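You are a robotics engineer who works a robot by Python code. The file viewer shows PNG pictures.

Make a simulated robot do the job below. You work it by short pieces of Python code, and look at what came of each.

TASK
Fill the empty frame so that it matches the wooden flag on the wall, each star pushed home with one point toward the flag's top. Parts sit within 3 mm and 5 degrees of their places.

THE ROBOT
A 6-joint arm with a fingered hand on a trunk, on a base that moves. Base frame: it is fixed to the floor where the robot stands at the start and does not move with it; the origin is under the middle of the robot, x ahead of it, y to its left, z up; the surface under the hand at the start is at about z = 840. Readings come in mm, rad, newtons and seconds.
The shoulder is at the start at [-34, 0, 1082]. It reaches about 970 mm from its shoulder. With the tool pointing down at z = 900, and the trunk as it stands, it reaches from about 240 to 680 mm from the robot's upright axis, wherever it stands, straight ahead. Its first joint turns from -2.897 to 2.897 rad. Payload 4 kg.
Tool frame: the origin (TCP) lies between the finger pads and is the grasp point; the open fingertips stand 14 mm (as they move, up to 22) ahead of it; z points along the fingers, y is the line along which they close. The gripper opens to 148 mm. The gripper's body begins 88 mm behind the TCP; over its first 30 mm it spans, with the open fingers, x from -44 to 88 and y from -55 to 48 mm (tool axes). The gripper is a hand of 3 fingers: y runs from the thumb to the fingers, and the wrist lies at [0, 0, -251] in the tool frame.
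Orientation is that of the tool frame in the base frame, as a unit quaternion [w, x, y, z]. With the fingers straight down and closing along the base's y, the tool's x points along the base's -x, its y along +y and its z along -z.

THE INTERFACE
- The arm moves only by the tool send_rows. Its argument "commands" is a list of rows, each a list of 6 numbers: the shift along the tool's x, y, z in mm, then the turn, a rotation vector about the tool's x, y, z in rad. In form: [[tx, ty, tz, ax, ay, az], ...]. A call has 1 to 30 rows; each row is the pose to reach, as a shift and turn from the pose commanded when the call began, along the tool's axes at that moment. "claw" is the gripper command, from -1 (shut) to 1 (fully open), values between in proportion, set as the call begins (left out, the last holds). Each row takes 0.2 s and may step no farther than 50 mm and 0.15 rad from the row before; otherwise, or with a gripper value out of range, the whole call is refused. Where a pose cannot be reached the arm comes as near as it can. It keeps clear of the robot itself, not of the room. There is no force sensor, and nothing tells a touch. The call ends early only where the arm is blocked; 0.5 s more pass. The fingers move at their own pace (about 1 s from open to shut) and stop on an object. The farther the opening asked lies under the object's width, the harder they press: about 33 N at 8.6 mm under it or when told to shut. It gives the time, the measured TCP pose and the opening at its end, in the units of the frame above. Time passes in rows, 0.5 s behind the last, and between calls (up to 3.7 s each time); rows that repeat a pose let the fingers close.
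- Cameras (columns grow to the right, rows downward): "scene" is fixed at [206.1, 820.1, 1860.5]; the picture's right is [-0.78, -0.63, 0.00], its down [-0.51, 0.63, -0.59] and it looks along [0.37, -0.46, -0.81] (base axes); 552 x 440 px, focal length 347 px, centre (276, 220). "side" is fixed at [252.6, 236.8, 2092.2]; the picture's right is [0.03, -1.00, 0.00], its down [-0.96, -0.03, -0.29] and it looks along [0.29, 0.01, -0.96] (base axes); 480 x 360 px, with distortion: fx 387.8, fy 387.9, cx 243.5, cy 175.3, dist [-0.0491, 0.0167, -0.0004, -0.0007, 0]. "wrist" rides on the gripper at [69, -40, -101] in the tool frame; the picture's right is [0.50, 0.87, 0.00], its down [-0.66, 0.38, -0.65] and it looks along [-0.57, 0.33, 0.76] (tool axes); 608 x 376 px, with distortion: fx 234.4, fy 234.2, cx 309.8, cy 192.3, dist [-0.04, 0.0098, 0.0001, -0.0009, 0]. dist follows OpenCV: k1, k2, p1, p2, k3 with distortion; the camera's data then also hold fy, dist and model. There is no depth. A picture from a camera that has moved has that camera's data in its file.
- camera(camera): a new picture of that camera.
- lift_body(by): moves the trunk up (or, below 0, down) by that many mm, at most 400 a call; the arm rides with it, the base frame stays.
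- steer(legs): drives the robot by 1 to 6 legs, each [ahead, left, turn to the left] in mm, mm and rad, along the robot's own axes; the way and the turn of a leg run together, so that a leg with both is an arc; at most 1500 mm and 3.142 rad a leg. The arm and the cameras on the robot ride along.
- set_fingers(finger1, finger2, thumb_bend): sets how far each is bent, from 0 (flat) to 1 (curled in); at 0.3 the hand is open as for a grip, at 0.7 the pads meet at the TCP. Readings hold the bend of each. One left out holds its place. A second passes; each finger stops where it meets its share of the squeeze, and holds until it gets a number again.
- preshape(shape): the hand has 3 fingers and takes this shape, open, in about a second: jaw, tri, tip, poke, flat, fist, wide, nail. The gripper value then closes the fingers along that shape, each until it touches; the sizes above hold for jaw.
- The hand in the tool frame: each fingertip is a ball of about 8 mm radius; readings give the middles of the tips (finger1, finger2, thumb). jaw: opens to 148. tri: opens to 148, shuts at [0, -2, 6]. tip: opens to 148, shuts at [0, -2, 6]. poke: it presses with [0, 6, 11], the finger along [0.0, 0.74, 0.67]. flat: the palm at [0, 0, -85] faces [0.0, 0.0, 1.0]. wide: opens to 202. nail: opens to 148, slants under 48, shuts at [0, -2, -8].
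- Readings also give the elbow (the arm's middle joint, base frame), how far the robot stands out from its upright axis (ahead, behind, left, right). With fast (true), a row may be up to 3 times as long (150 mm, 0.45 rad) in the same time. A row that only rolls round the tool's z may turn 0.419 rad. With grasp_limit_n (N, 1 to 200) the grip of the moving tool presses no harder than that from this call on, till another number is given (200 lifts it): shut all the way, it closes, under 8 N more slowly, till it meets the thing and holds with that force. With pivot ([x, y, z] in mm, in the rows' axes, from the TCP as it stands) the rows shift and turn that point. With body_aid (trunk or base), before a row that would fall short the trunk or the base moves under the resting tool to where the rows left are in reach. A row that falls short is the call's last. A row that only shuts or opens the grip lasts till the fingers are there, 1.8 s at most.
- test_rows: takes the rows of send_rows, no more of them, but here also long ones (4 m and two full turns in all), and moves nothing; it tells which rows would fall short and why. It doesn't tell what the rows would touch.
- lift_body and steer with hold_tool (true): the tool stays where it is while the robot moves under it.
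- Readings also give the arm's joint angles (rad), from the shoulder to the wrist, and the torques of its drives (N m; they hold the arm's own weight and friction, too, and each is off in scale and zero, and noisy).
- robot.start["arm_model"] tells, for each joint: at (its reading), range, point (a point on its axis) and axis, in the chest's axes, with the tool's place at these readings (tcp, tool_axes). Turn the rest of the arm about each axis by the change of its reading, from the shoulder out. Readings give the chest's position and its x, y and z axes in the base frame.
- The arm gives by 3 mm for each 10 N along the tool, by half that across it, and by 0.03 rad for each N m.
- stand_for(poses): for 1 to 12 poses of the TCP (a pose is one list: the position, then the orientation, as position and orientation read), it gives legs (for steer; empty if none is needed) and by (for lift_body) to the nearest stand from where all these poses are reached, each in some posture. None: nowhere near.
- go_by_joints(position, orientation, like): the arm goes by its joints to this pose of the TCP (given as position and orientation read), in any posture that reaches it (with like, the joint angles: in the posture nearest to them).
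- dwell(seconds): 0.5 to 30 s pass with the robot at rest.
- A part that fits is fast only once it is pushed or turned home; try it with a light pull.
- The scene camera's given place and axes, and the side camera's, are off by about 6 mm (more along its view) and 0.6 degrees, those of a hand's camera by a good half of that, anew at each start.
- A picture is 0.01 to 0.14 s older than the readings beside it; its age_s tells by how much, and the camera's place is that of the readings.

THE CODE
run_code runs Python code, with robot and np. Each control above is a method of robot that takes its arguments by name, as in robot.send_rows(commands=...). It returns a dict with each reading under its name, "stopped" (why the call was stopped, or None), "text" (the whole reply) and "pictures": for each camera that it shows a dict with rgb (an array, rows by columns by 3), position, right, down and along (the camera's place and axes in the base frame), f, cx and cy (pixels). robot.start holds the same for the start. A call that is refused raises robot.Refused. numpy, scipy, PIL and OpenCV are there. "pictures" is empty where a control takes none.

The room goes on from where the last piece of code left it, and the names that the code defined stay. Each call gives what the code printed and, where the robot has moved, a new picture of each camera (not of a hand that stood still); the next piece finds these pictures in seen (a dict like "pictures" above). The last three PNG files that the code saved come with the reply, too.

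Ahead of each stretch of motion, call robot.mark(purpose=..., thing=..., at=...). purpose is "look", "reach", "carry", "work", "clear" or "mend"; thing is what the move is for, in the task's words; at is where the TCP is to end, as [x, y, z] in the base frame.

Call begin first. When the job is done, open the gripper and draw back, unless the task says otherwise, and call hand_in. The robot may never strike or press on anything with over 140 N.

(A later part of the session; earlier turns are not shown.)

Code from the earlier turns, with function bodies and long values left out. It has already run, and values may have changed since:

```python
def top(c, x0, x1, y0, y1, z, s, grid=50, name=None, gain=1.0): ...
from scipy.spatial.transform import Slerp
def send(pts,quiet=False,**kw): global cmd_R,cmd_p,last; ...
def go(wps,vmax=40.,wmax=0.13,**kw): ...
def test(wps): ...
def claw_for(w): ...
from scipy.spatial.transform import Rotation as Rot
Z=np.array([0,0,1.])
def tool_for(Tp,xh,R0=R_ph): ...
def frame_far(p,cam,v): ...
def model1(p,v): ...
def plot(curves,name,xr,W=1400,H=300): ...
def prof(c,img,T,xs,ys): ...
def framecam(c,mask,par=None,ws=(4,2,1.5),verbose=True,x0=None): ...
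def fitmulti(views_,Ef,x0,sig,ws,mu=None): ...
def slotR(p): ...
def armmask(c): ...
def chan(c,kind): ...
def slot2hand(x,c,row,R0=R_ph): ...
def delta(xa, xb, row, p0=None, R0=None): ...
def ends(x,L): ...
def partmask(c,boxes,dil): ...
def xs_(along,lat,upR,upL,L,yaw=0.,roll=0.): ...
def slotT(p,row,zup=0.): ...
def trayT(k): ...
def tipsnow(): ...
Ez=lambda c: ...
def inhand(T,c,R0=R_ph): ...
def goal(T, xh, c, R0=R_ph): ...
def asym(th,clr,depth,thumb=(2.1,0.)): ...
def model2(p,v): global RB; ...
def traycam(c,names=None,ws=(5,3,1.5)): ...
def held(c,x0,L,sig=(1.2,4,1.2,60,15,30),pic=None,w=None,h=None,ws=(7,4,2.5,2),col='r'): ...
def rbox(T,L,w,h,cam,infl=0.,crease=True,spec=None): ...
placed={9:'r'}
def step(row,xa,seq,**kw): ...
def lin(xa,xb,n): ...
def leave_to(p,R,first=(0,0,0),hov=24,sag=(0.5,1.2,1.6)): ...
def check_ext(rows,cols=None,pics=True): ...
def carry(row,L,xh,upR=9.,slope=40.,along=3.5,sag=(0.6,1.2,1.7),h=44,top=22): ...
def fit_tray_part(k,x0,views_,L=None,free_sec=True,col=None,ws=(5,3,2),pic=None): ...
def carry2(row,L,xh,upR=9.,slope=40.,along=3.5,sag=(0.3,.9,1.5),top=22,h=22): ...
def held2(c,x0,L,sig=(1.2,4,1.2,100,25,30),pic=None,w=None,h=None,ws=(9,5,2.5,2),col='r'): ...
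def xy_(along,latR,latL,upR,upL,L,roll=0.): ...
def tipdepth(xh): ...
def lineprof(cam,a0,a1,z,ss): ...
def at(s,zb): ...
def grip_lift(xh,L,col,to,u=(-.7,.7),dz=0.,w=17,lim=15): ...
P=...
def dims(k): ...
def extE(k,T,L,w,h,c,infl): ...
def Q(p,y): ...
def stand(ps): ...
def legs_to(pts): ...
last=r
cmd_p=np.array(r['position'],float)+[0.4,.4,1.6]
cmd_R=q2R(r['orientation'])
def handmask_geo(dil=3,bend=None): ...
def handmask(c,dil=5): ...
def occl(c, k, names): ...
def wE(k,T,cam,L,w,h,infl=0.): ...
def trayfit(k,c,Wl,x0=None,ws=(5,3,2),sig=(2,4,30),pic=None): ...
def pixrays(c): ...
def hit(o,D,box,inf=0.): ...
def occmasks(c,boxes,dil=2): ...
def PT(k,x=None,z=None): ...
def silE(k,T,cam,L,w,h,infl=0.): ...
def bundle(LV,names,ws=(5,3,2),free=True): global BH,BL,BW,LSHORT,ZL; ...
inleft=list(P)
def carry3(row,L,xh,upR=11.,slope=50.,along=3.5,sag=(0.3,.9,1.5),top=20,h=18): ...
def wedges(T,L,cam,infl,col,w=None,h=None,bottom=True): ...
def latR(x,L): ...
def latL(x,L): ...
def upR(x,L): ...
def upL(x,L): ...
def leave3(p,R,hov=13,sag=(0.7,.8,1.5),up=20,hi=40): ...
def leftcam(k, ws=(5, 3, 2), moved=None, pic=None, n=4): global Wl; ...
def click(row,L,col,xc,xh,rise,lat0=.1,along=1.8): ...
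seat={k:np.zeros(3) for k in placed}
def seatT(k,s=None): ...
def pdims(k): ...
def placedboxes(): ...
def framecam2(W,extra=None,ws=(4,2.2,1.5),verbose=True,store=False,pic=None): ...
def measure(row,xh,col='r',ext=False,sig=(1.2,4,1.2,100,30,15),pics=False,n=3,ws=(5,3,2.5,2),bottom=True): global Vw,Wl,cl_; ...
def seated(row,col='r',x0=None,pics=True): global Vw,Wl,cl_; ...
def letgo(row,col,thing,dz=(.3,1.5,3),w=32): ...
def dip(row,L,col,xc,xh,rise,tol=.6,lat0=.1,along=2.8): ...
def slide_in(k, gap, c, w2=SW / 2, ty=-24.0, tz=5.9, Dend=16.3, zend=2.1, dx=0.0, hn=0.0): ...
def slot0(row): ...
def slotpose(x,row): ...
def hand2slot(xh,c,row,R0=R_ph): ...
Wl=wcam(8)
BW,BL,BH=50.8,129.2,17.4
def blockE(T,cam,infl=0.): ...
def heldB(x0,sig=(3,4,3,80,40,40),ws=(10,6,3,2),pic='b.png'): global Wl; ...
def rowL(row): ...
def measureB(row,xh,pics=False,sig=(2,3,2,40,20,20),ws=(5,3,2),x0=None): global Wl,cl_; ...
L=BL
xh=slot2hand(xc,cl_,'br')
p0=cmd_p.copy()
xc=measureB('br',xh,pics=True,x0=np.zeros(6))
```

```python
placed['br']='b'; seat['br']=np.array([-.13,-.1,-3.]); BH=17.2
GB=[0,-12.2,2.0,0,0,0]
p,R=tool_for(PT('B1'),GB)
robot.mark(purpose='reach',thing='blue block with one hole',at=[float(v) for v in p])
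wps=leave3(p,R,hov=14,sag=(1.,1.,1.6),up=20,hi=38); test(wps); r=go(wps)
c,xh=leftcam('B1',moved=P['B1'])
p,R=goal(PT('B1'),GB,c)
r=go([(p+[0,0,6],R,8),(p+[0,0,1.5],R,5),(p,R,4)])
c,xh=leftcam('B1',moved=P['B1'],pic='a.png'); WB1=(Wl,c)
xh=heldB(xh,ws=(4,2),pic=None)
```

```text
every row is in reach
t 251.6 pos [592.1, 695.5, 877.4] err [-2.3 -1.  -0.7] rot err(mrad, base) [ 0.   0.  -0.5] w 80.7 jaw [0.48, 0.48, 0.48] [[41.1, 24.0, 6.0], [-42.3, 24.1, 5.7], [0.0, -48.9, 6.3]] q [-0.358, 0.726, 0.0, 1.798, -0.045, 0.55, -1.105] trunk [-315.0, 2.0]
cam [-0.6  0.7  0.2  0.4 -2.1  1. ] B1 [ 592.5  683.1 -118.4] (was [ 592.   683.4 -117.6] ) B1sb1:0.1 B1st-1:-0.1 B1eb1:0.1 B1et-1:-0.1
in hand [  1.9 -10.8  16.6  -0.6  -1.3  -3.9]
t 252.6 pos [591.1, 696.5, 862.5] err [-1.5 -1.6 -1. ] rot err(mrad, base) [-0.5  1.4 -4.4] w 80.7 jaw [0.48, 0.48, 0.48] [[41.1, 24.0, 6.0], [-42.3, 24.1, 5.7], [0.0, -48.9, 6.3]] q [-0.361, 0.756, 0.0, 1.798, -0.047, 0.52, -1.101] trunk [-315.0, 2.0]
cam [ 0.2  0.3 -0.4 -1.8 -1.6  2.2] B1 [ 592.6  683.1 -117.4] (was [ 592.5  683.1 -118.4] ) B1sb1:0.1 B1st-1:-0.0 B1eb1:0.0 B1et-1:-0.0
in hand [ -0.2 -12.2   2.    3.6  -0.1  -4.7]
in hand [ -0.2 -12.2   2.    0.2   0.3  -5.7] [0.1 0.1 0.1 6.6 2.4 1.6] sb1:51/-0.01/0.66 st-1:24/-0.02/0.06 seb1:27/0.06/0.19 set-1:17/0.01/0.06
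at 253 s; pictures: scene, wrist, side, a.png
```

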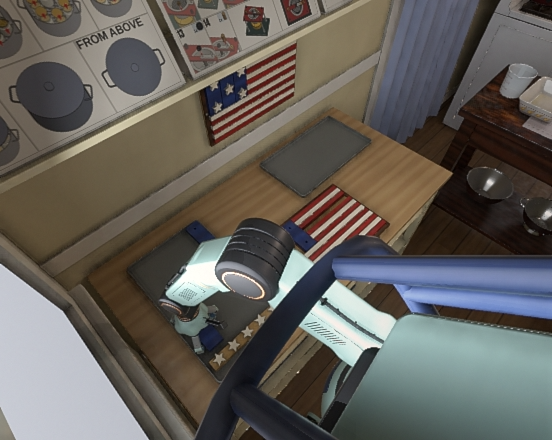

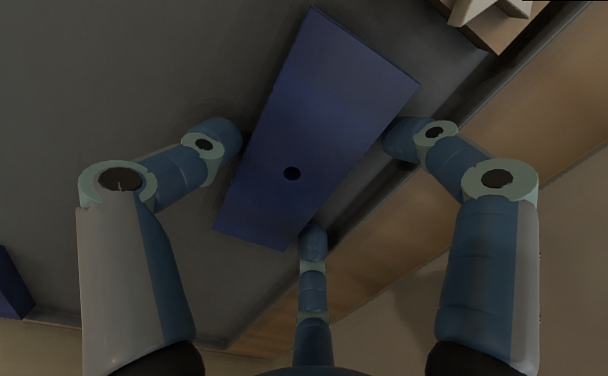

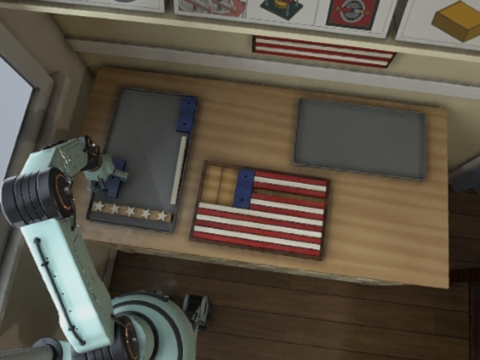

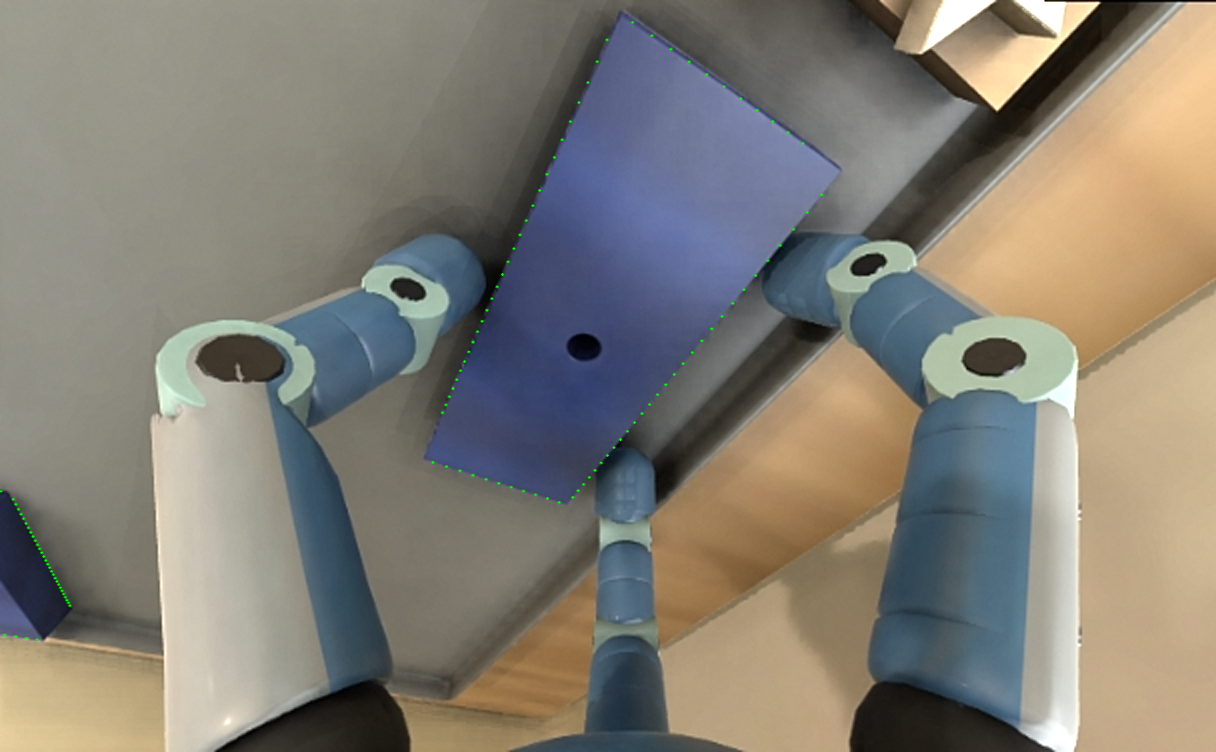

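```python
def hinge(along,e,hF,hN,phi,yaw=0.):
    w=BW/2; R=Rot.from_rotvec([0,0,yaw/1e3])*Rot.from_rotvec([0,(hF-hN)/BL,0])*Rot.from_rotvec([phi,0,0])
    p=np.array([along,-w+e,-BH+(hF+hN)/2])-R.apply([0,-w,-BH]); return np.r_[p,1000*R.as_rotvec()]
def corners(x):
    R=Rot.from_rotvec(np.array(x[3:6])/1000); o={}
    for nm,a,b in (('farL',-1,-1),('nearL',1,-1),('farR',-1,1),('nearR',1,1)):
        q=np.array([a*BL/2,b*BW/2,-BH]); o[nm]=(np.array(x[:3])+R.apply(q)-q)
    print('bottom corners (along, right, up):',{k:v.round(1).tolist() for k,v in o.items()}); return o
r=send([(cmd_p+[0,0,0],cmd_R)],claw=claw_for(61),grasp_limit_n=15)
pto=tool_for(slotpose(hinge(0,0,1.5,1.5,.23),'bm'),[0,-12,2,0,0,0])[0]
robot.mark(purpose='carry',thing='blue block with one hole',at=[float(v) for v in pto])
r=go([(cmd_p+[0,0,14],cmd_R,7),(cmd_p+[2,-4,28],cmd_R,16)])
xh=heldB(np.array([-.2,-12.3,2,-5,0,0.]),pic=None)
if abs(xh[3])<60 and xh[2]<3.5:
    inleft.remove('B1')
    x=hinge(1.5,1.2,13,19.5,.235); p,R=tool_for(slotpose(x,'bm'),xh); p=p+[1.5,1,1.5]
    p0=cmd_p.copy(); u=p-p0; u[2]=0; u/=np.linalg.norm(u); sl=Slerp([0,1],Rot.from_matrix([cmd_R,R]))
    wps=[(p0+u*18+[0,0,8],cmd_R,22),(p0+u*52+[0,0,14],cmd_R,36),(p-u*38+[0,0,12],sl(.95).as_matrix(),40),(p-u*6+[0,0,5],R,34),(p,R,9)]
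    test(wps); r=go(wps)
    xc=measureB('bm',xh,pics=True); print(tipdepth(slot2hand(xc,cl_,'bm'))); K=corners(xc)
```

```text
t 253.5 pos [591.3, 696.6, 862.6] err [-1.3 -1.5 -0.9] rot err(mrad, base) [-0.5  1.4 -4.4] w 67.8 jaw [0.52, 0.52, 0.52] [[36.6, 22.4, 5.0], [-34.4, 22.3, 5.1], [-0.5, -41.8, 5.6]] q [-0.361, 0.756, 0.0, 1.798, -0.047, 0.52, -1.101] trunk [-315.0, 2.0]
t 254.6 pos [594.7, 692.4, 891.0] err [ 0.1 -1.7 -0.5] rot err(mrad, base) [ 1.5  1.3 -4.4] w 63.4 jaw [0.54, 0.54, 0.52] [[31.8, 19.9, 5.2], [-31.3, 19.9, 5.7], [-0.2, -40.8, 6.3]] q [-0.354, 0.696, 0.0, 1.803, -0.042, 0.572, -1.114] trunk [-315.0, 2.0]
in hand [  0.4  -8.4   4.1  20.2 -25.3  14.7] [0.  0.1 0.1 6.6 2.1 1.6] sb1:42/0.06/0.48 st-1:24/-0.06/0.17 set1:28/0.10/0.61 set-1:17/-0.02/0.08
at 255 s; pictures: scene, wrist, side
```

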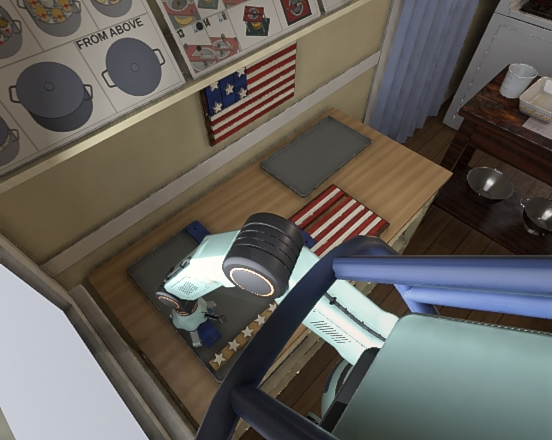

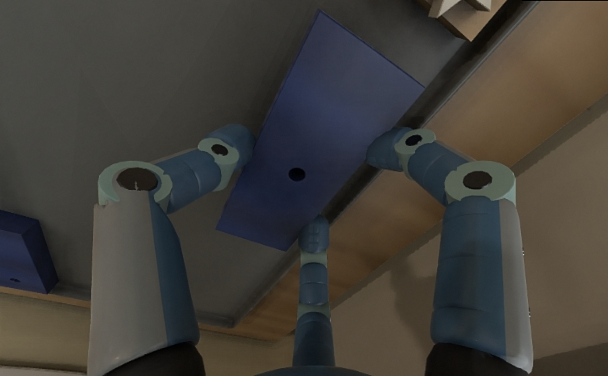

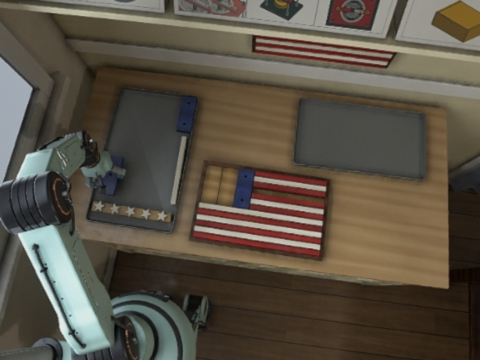

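```python
def topE(T,cam):
    p,R=T; f=lambda a,b:p+R@np.array([a,b,0.]); l,w=BL/2,BW/2; cl=R.T@(cam-p); E={}
    for nm,A,B,ins,out in (('sR',f(-l+3,w),f(l-3,w),-R[:,1],cl[1]-w),('sL',f(-l+3,-w),f(l-3,-w),R[:,1],-cl[1]-w),('sN',f(l,-w+3),f(l,w-3),-R[:,0],cl[0]-l),('sF',f(-l,-w+3),f(-l,w-3),R[:,0],-cl[0]-l)):
        E[nm]=(A,B,ins,'b',1) if out>0 else (A,B,ins,'blue',1)
    return E
blockE=lambda T,cam,infl=0.:topE(T,cam)
xh=heldB(xh,ws=(6,3,2)); print(tipdepth(xh))
```

```text
in hand [ 0.5 -9.3  2.8 18.6 -3.7  5.9] [0.  0.1 0.2 5.7 2.5 1.2] sR:39/0.05/0.15 sL:27/-0.08/0.09 sN:29/0.04/0.16 sF:17/-0.04/0.11
[[ 31.6 -27.7  -3. ]
 [-31.8 -28.2  -3.3]
 [  0.1  33.   -5.3]]
at 255 s; pictures: scene, wrist, side, b.png
```

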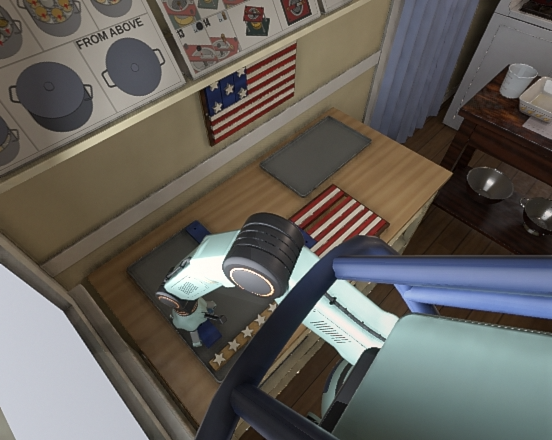

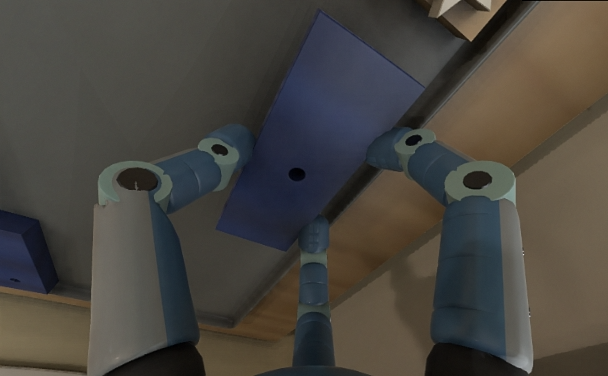

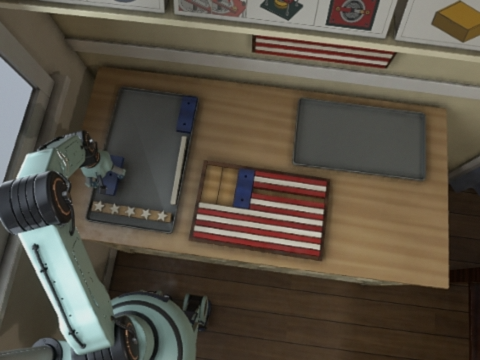

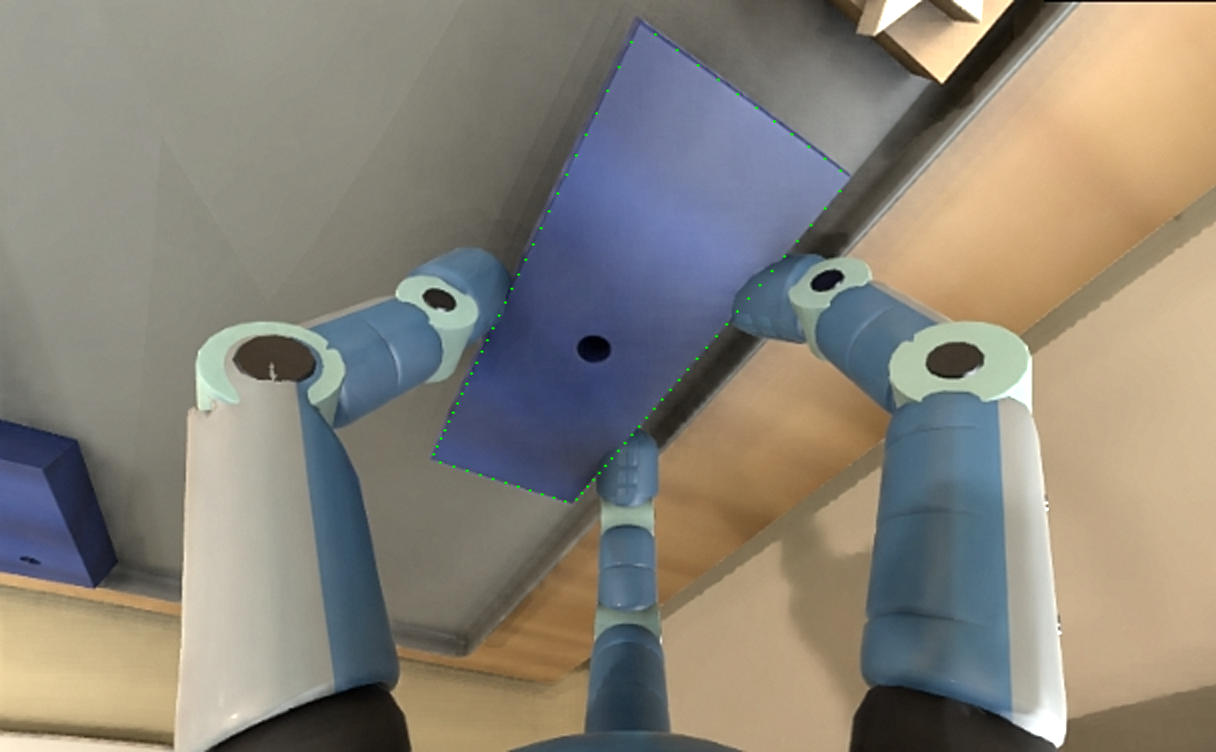

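```python
inleft.remove('B1')
x=hinge(1.5,1.2,13,19.5,.235); p,R=tool_for(slotpose(x,'bm'),xh); p=p+[1.5,1,1.5]
p0=cmd_p.copy(); u=p-p0; u[2]=0; u/=np.linalg.norm(u); sl=Slerp([0,1],Rot.from_matrix([cmd_R,R]))
wps=[(p0+u*18+[0,0,8],cmd_R,22),(p0+u*52+[0,0,14],cmd_R,36),(p-u*38+[0,0,12],sl(.95).as_matrix(),40),(p-u*6+[0,0,5],R,34),(p,R,9)]
test(wps); r=go(wps)
xc=measureB('bm',xh,pics=True); print(tipdepth(slot2hand(xc,cl_,'bm'))); K=corners(xc)
```

```text
every row is in reach
t 257.5 pos [576.3, 312.8, 889.7] err [-0.6 -1.8 -0.6] rot err(mrad, base) [ 0.1  4.2 -2.4] w 62.1 jaw [0.55, 0.55, 0.52] [[30.8, 19.2, 6.5], [-31.4, 18.6, 4.9], [-0.6, -42.3, 6.4]] q [0.297, 0.73, 0.0, 1.759, -0.354, 0.621, -1.508] trunk [-315.0, 2.0]
frame cam [-1.3  -1.46 -0.53  2.63 -2.46 -0.86] [0.22 0.14 0.11 0.95 0.86 0.37] 110 269 mad 0.09
block: far end: lat 1.14 up 19.91 | near end: lat 1.28 up 27.98 | along -1.22 roll 226 | hand [  1.3 -11.5   1.9   6.2   4.4   4. ]
     sR:44/-0.06/0.12 sL:27/0.13/0.20 sN:30/-0.01/0.31 sF:17/0.06/0.13 [0.  0.1 0.1 5.8 2.4 1.2]
[[ 30.2 -29.1  -5.5]
 [-31.3 -29.6  -4.8]
 [ -0.7  31.8  -6.1]]
bottom corners (along, right, up): {'farL': [0.2, 6.1, 14.7], 'nearL': [-0.1, 5.3, 22.7], 'farR': [-0.2, 4.8, 26.1], 'nearR': [-0.5, 4.0, 34.1]}
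at 258 s; pictures: scene, wrist, side, a.png
```

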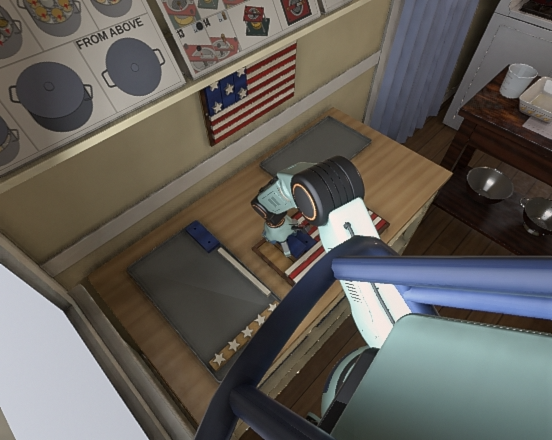

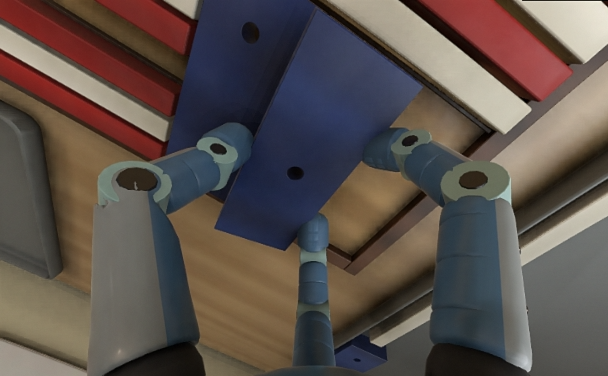

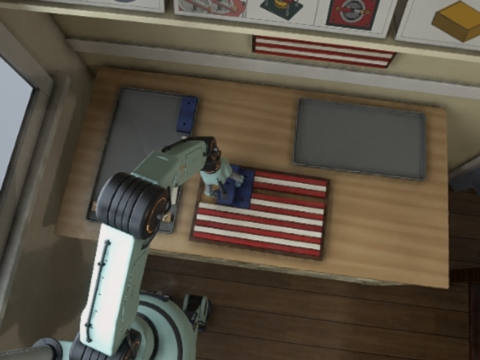

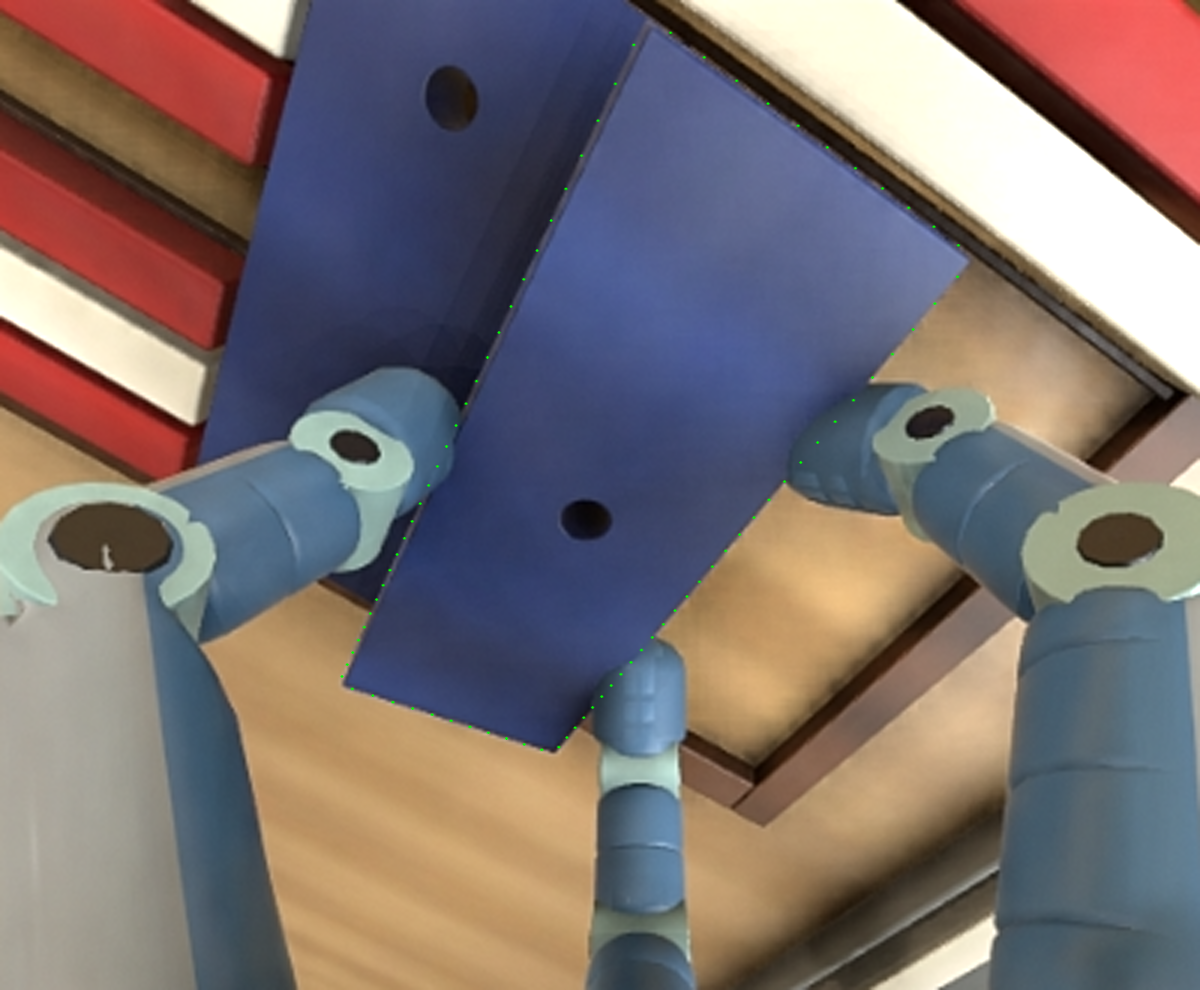

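```python
xh=slot2hand(xc,cl_,'bm')
r=step('bm',xc,[hinge(1.3,2.2,12,18.5,.235),hinge(1.5,1.5,8,13.5,.24),hinge(1.5,1.5,4.5,10,.24),hinge(1.4,1.5,2,7.5,.24)])
xc=measureB('bm',xh); xh=slot2hand(xc,cl_,'bm'); K=corners(xc)
```

```text
t 258.8 pos [575.5, 316.9, 874.5] err [-0.2 -2.4 -2. ] rot err(mrad, base) [ 1.  -0.8 -2. ] w 63.5 jaw [0.55, 0.55, 0.52] [[31.1, 19.6, 5.1], [-31.4, 18.6, 4.9], [-0.6, -42.3, 6.4]] q [0.283, 0.744, 0.0, 1.791, -0.408, 0.557, -1.44] trunk [-315.0, 2.0]
frame cam [-1.86 -0.08 -0.92  3.46 -0.35 -2.38] [0.3  0.14 0.12 1.   1.44 0.48] 84 227 mad 0.07
block: far end: lat -3.99 up 7.28 | near end: lat -3.94 up 12.80 | along 0.12 roll 242 | hand [  1.2 -11.5   1.4   9.7   9.6   6.8]
     sR:46/-0.03/0.11 sL:28/0.14/0.27 sN:30/0.01/0.20 sF:17/0.07/0.15 [0.  0.1 0.1 6.  2.4 1.1]
bottom corners (along, right, up): {'farL': [1.0, 1.2, 1.7], 'nearL': [0.9, 0.6, 7.2], 'farR': [0.8, -0.3, 13.9], 'nearR': [0.6, -0.9, 19.4]}
at 259 s; pictures: scene, wrist, side
```

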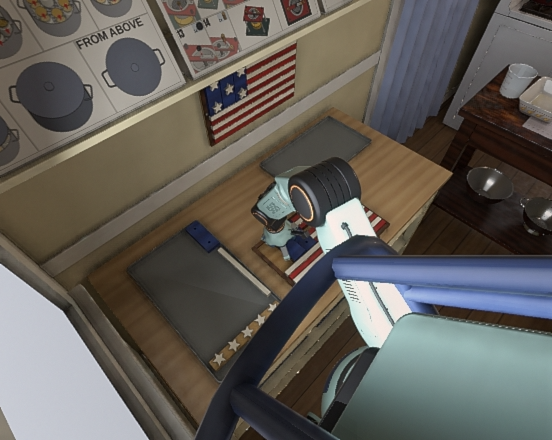

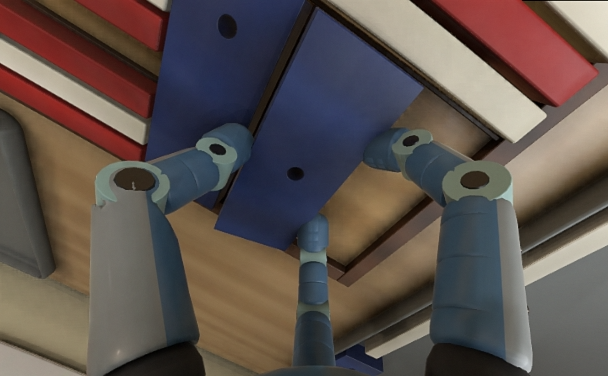

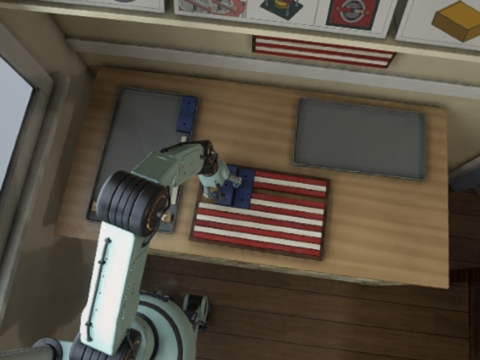

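```python
r=step('bm',xc,[hinge(-.3,1.0,1.8,6.2,.245),hinge(-.5,.8,1.8,4,.25),hinge(-.4,.6,1.8,2,.25)])
xc=measureB('bm',xh); xh=slot2hand(xc,cl_,'bm'); K=corners(xc)
```

```text
t 259.8 pos [574.3, 318.5, 873.2] err [-1.9 -1.2 -0.7] rot err(mrad, base) [-1.8  1.5 -4.4] w 63.5 jaw [0.55, 0.55, 0.52] [[31.0, 17.7, 5.1], [-30.5, 18.4, 4.8], [-0.6, -42.3, 6.4]] q [0.281, 0.735, 0.0, 1.829, -0.461, 0.497, -1.382] trunk [-315.0, 2.0]
frame cam [-0.86 -0.45  0.98  4.14 -4.29 -5.81] [0.35 0.16 0.17 1.2  1.52 0.63] 74 200 mad 0.13
block: far end: lat -6.00 up 6.14 | near end: lat -5.81 up 6.31 | along 0.26 roll 251 | hand [  0.9 -11.8   1.6   3.3   6.6   7.9]
     sR:46/-0.04/0.11 sL:28/0.13/0.19 sN:30/-0.04/0.50 sF:17/0.04/0.12 [0.  0.1 0.1 5.9 2.3 1.2]
bottom corners (along, right, up): {'farL': [0.3, -0.9, 0.4], 'nearL': [0.3, -0.7, 0.5], 'farR': [0.2, -2.5, 13.0], 'nearR': [0.2, -2.3, 13.2]}
at 260 s; pictures: scene, wrist, side
```

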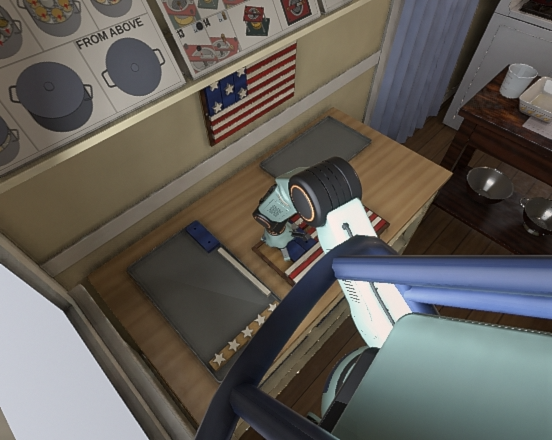

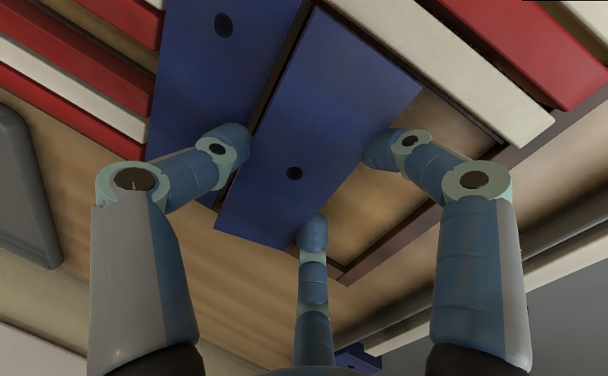

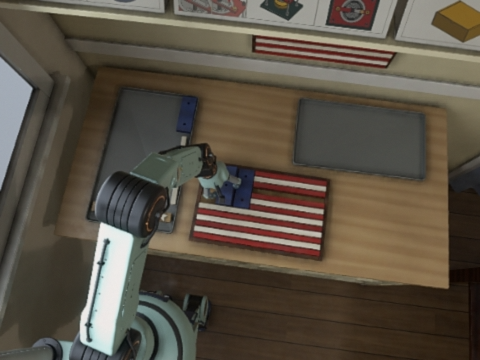

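```python
robot.mark(purpose='clear',thing='blue block with one hole',at=[float(v) for v in cmd_p+[0,0,4]])
p0=cmd_p.copy(); r=send([(p0+[0,0,.3],cmd_R),(p0+[0,0,1.5],cmd_R),(p0+[0,0,4],cmd_R)],claw=claw_for(80))
xc=measureB('bm',xh,pics=True,x0=np.zeros(6),ws=(7,4,2),sig=(2,2,3,60,30,15)); K=corners(xc)
```

```text
t 261.5 pos [574.3, 317.9, 875.6] err [-1.9 -1.8 -2.3] rot err(mrad, base) [-1.8  1.8 -2.4] w 80.6 jaw [0.48, 0.49, 0.48] [[41.2, 24.3, 6.6], [-41.0, 23.3, 4.4], [-0.5, -47.5, 5.3]] q [0.281, 0.728, 0.0, 1.831, -0.457, 0.503, -1.388] trunk [-315.0, 2.0]
frame cam [-0.73 -0.27 -0.76  3.71 -0.56 -0.83] [0.31 0.15 0.14 1.11 1.44 0.53] 87 230 mad 0.08
block: far end: lat -0.18 up 0.54 | near end: lat -0.34 up -0.30 | along 0.81 roll 2 | hand [   1.2  -13.1   13.  -240.7   -4.6   11.9]
     sR:54/0.04/0.16 sL:51/-0.07/0.12 sN:29/-0.00/0.08 sF:17/-0.02/0.05 [0.  0.1 0.1 7.  2.1 1.1]
bottom corners (along, right, up): {'farL': [0.7, -0.1, 0.5], 'nearL': [0.7, -0.3, -0.4], 'farR': [0.7, -0.1, 0.6], 'nearR': [0.7, -0.3, -0.3]}
at 261 s; pictures: scene, wrist, side, a.png
```

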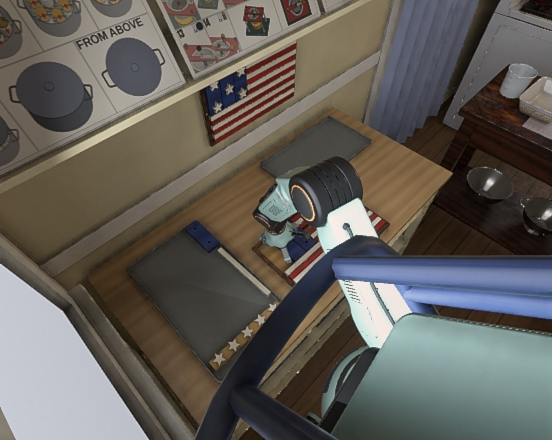

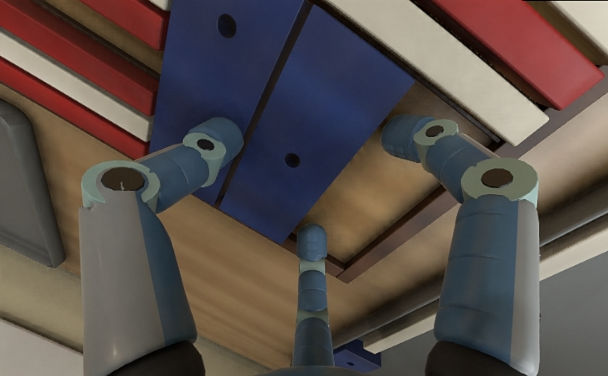

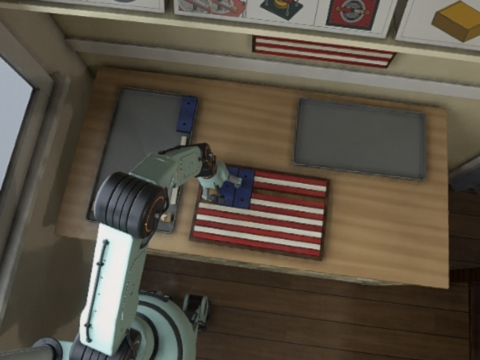

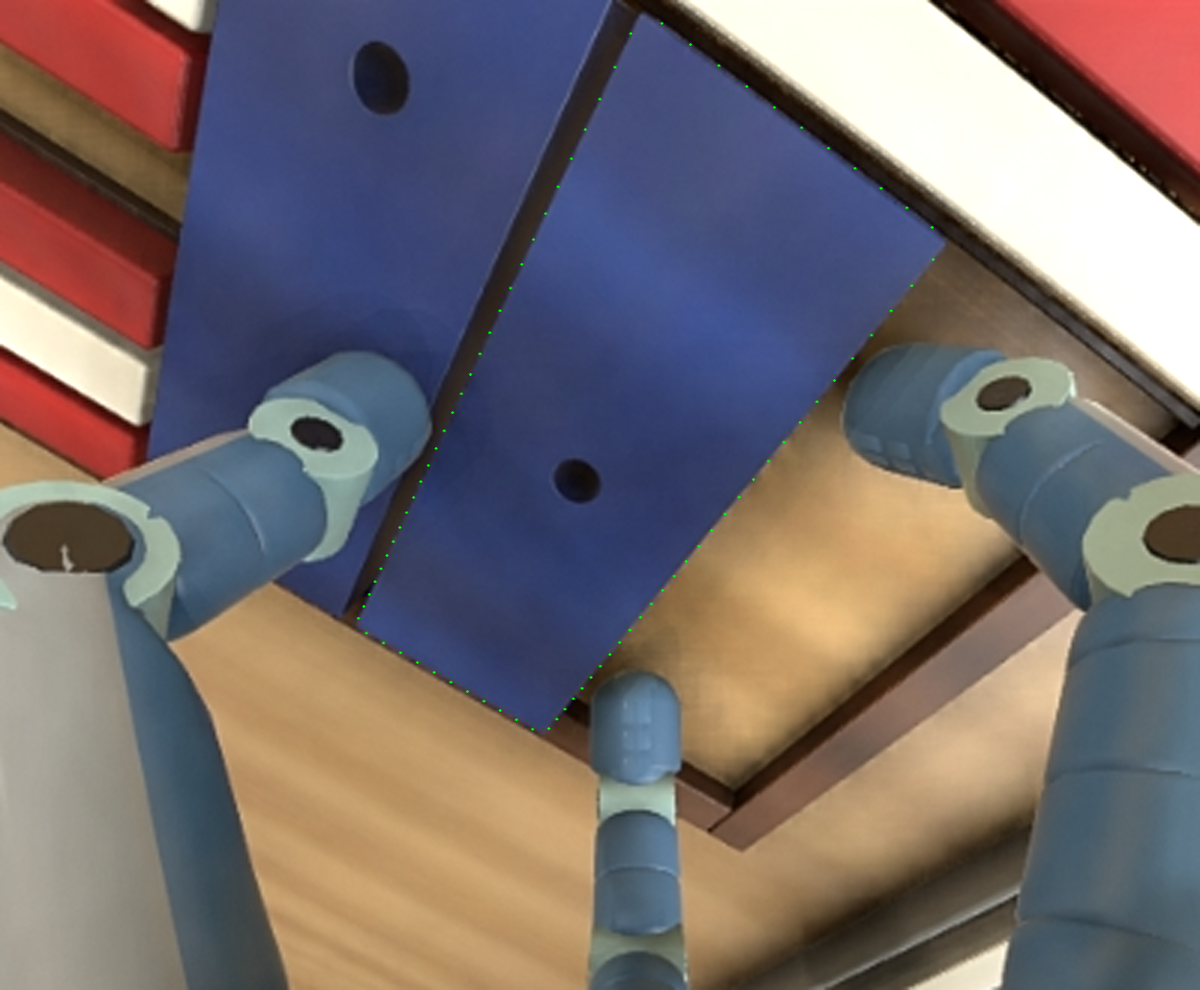

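```python
placed['bm']='b'; seat['bm']=np.array([.6,-.2,-1.2]); ZL=860.7
for dx in (0,-3,-6,-10):
    p,R=tool_for(PT('B3'),[dx,-15.7,12.3,0,0,0]); print(dx,p.round(1)); test([(p+[0,0,10],R),(p,R),(p+R[:,1]*17+[0,0,-11],R)])
print(last['chest position'],last['robot x, y, heading'])
```

```text
0 [830.2 471.  873. ]
every row is in reach
-3 [827.2 471.3 873. ]
every row is in reach
-6 [824.2 471.7 873. ]
every row is in reach
-10 [820.3 472.2 873. ]
every row is in reach
[80.8, 542.7, 1169.2] [122.3, 540.3, -0.048]
at 261 s; pictures: scene, wrist, side
```

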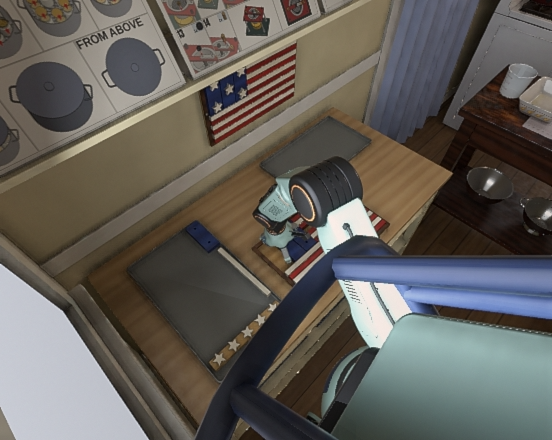

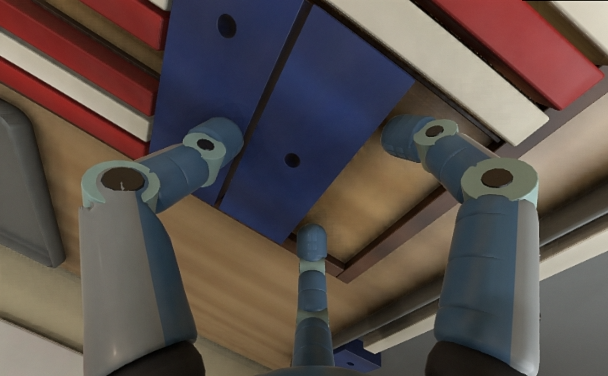

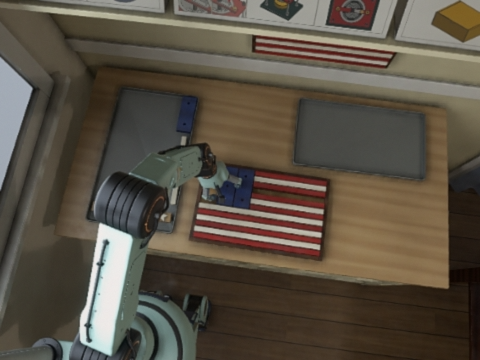

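```python
p,R=tool_for(PT('B3'),[-1.5,-15.7,12.3,0,0,0])
robot.mark(purpose='reach',thing='blue block with two holes',at=[float(v) for v in p+R[:,1]*17+[0,0,-11]])
wps=leave3(p,R,hov=9,sag=(1.2,1.2,1.3),up=22,hi=36); test(wps); r=go(wps)
c,xh=leftcam('B3',moved=P['B3'])
xh=heldB(xh,ws=(4,2),pic='a.png')
T=PT('B3'); top(c,750,910,410,500,857,7,grid=10,name='b.png',gain=2.5);
```

```text
every row is in reach
t 264.0 pos [828.2, 471.8, 882.4] err [-1.7 -0.6 -0.9] rot err(mrad, base) [-5.9  2.3  1.1] w 80.5 jaw [0.48, 0.49, 0.48] [[41.2, 24.3, 6.6], [-42.3, 23.8, 6.0], [-0.5, -47.5, 5.3]] q [0.044, 1.374, 0.0, 0.36, -0.002, 1.339, -1.548] trunk [-315.0, 2.0]
cam [ 0.  -0.7  0.7  0.8  0.1  0.1] B3 [ 828.7  456.2 -109.5] (was [ 828.4  455.4 -117.2] ) B3st1:0.0 B3st-1:0.0 B3eb1:0.0 B3et-1:-0.0
in hand [ -1.3 -13.9  22.3  -6.   -2.6  -7.6]
in hand [ -1.6 -14.   21.4  -7.8 -40.4  -6.4] [0.  0.1 0.2 8.8 3.6 1.5] sR:47/0.08/0.17 sL:48/-0.49/0.88 sN:26/0.01/0.21 sF:15/-0.05/0.08
at 264 s; pictures: scene, wrist, side, a.png, b.png
```

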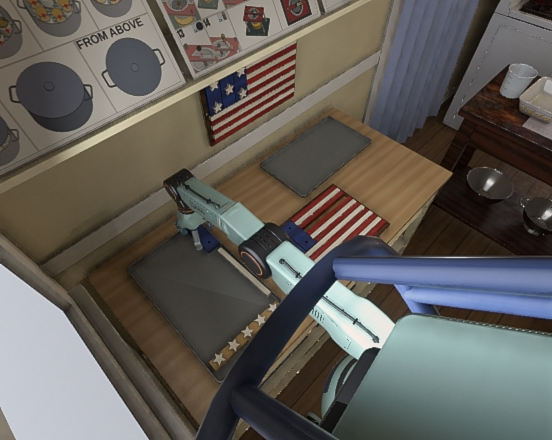

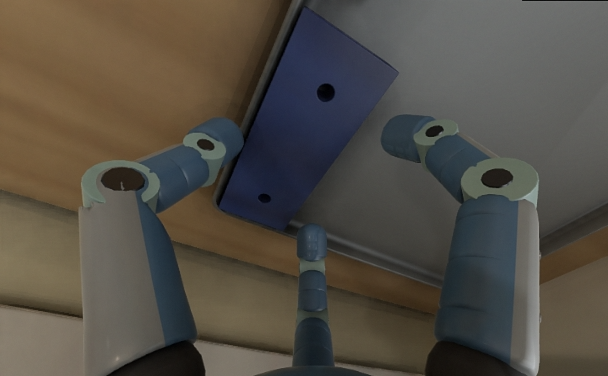

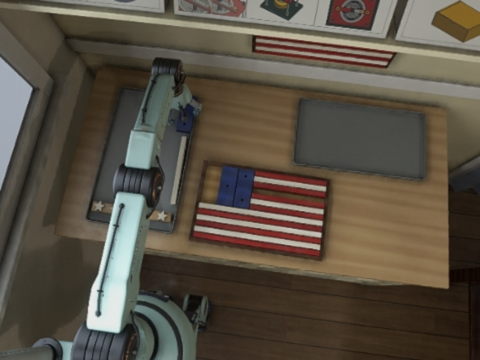

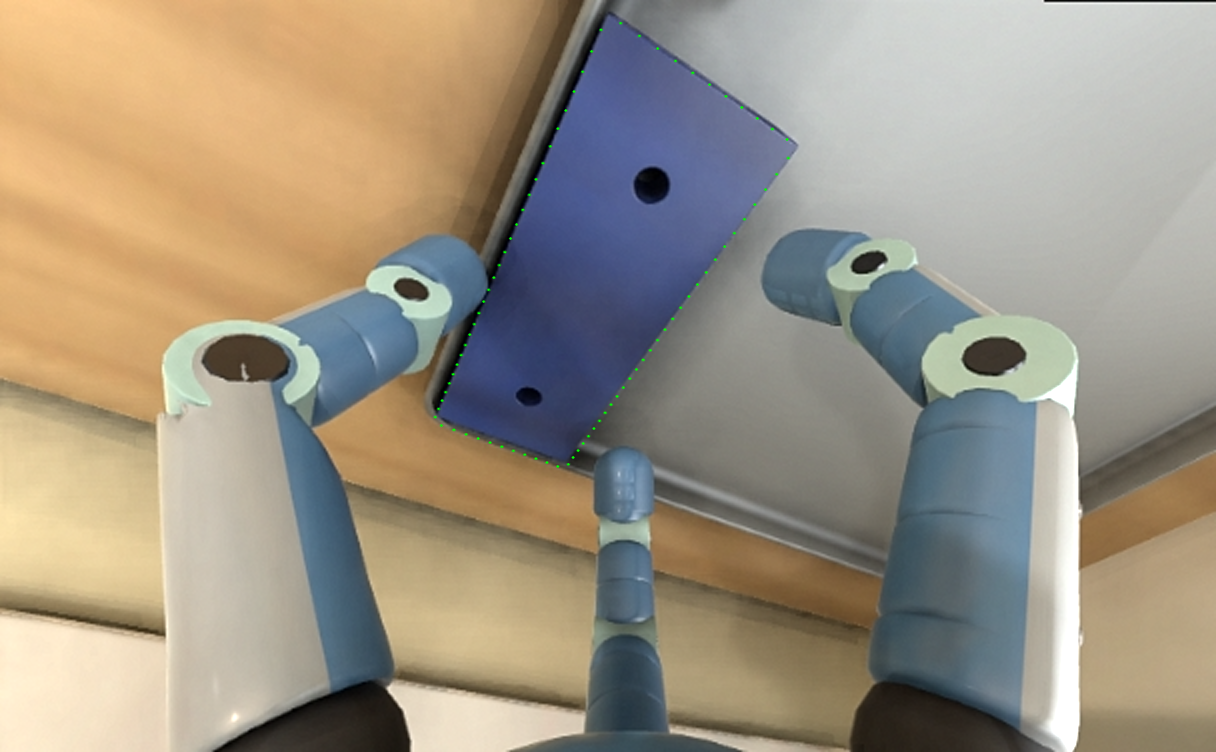

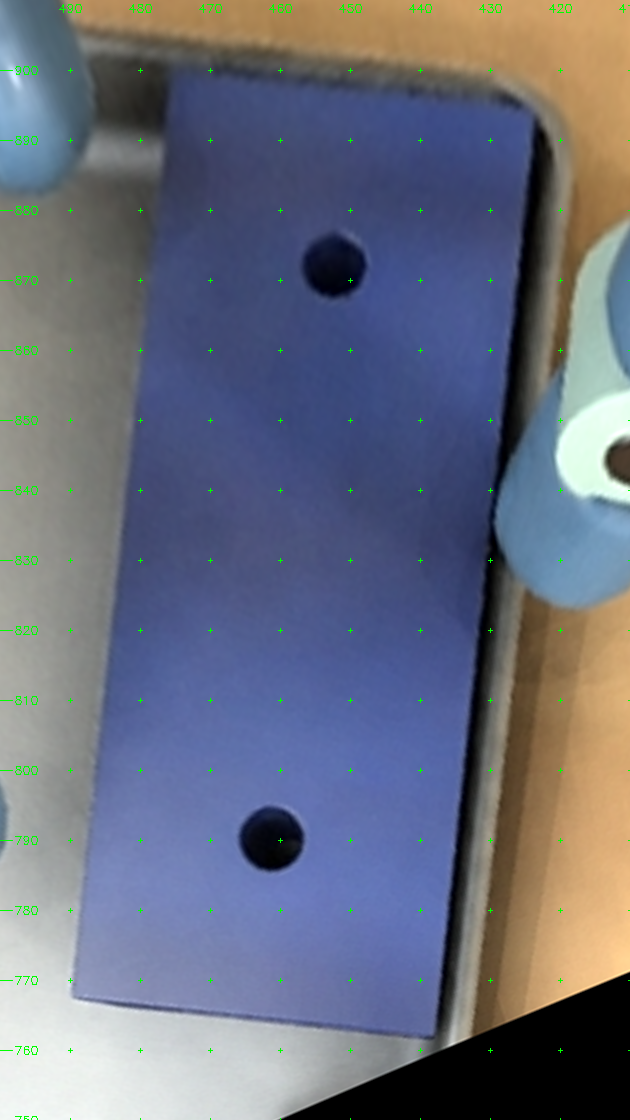

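```python
p,R=goal(PT('B3'),[-.5,-47.6+8.3+BW/2,6+6.3,0,0,0],c); yv=R[:,1]
r=send([(p+[0,0,3.5],R),(p,R),(p+yv*3,R),(p+yv*6.5,R),(p+yv*10+Z*-1,R),(p+yv*13.5+Z*-3.6,R),(p+yv*16.5+Z*-7,R),(p+yv*19+Z*-10.2,R)])
c,xh=leftcam('B3',moved=np.array(P['B3'])+[2.1,19,0],pic='a.png',ws=(12,7,3,2))
```

```text
t 266.1 pos [831.4, 487.7, 868.9] err [-1.2 -3.3  5.6] rot err(mrad, base) [-30.   -1.4  -2.6] w 84.5 jaw [0.48, 0.49, 0.45] [[41.2, 24.3, 6.6], [-42.3, 23.8, 6.0], [0.0, -52.7, 5.0]] q [0.016, 1.436, 0.0, 0.267, -0.023, 1.363, -1.52] trunk [-315.0, 2.0]
cam [-0.  -0.1  0.2  0.4 -0.2 -0.2] B3 [ 830.7  475.3 -117.9] (was [ 828.7  456.2 -109.5] ) B3eb1:-0.0 B3et-1:-0.1
in hand [  0.2 -12.1   9.3 -22.    4.4   7.2]
at 266 s; pictures: scene, wrist, side, a.png
```

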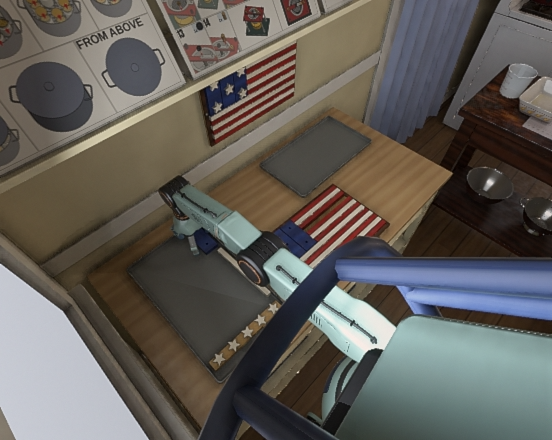

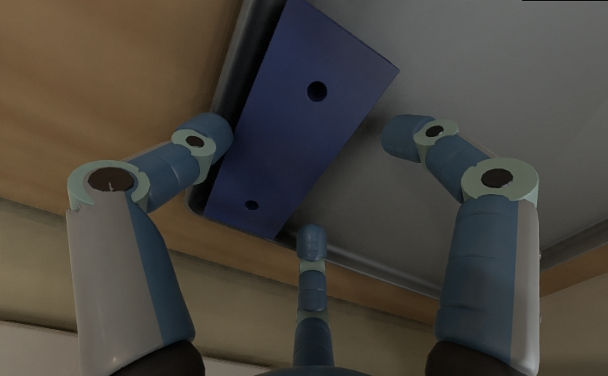

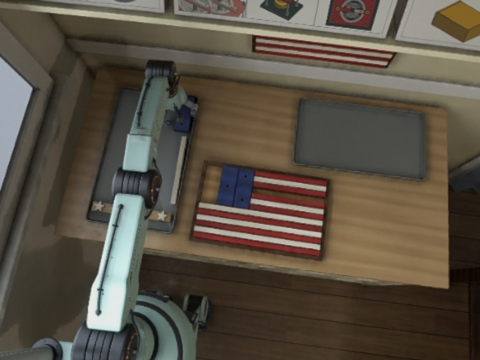

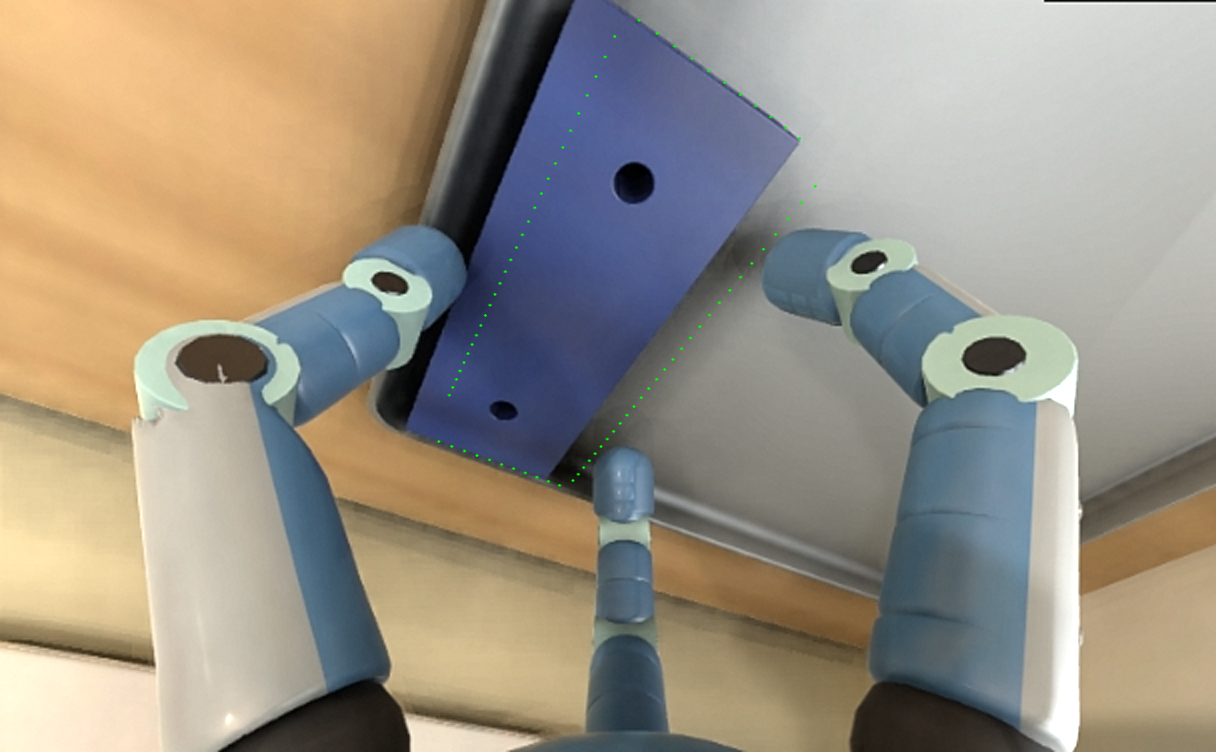

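```python
robot.mark(purpose='mend',thing='blue block with two holes',at=[float(v) for v in p+yv*22+Z*-10.2])
r=send([(p+yv*16+Z*-4.5,R),(p+yv*16+Z*-1,R),(p+yv*19+Z*-1.5,R),(p+yv*22+Z*-3.5,R),(p+yv*23+Z*-7,R),(p+yv*22.5+Z*-10.2,R)])
c,xh=leftcam('B3',moved=np.array([828.7,456.2,-112])+[2.5,22,0],pic='a.png',ws=(14,8,4,2))
```

```text
t 267.7 pos [831.6, 494.0, 863.0] err [-1.4 -0.5 -0.3] rot err(mrad, base) [-3.9 -0.9  1.6] w 80.3 jaw [0.48, 0.48, 0.48] [[41.2, 24.3, 6.6], [-42.3, 23.8, 6.0], [0.2, -47.5, 5.7]] q [0.016, 1.442, 0.0, 0.278, 0.005, 1.349, -1.531] trunk [-315.0, 2.0]
cam [ 0.1  0.2 -0.5  0.1  0.2  0.1] B3 [ 831.9  479.3 -111.3] (was [ 830.7  475.3 -117.9] ) B3sb1:0.1 B3st-1:-0.1 B3eb1:0.0 B3et-1:-0.1
in hand [  1.1 -14.5   1.3   2.3   0.5   3.8]
at 268 s; pictures: scene, wrist, side, a.png
```

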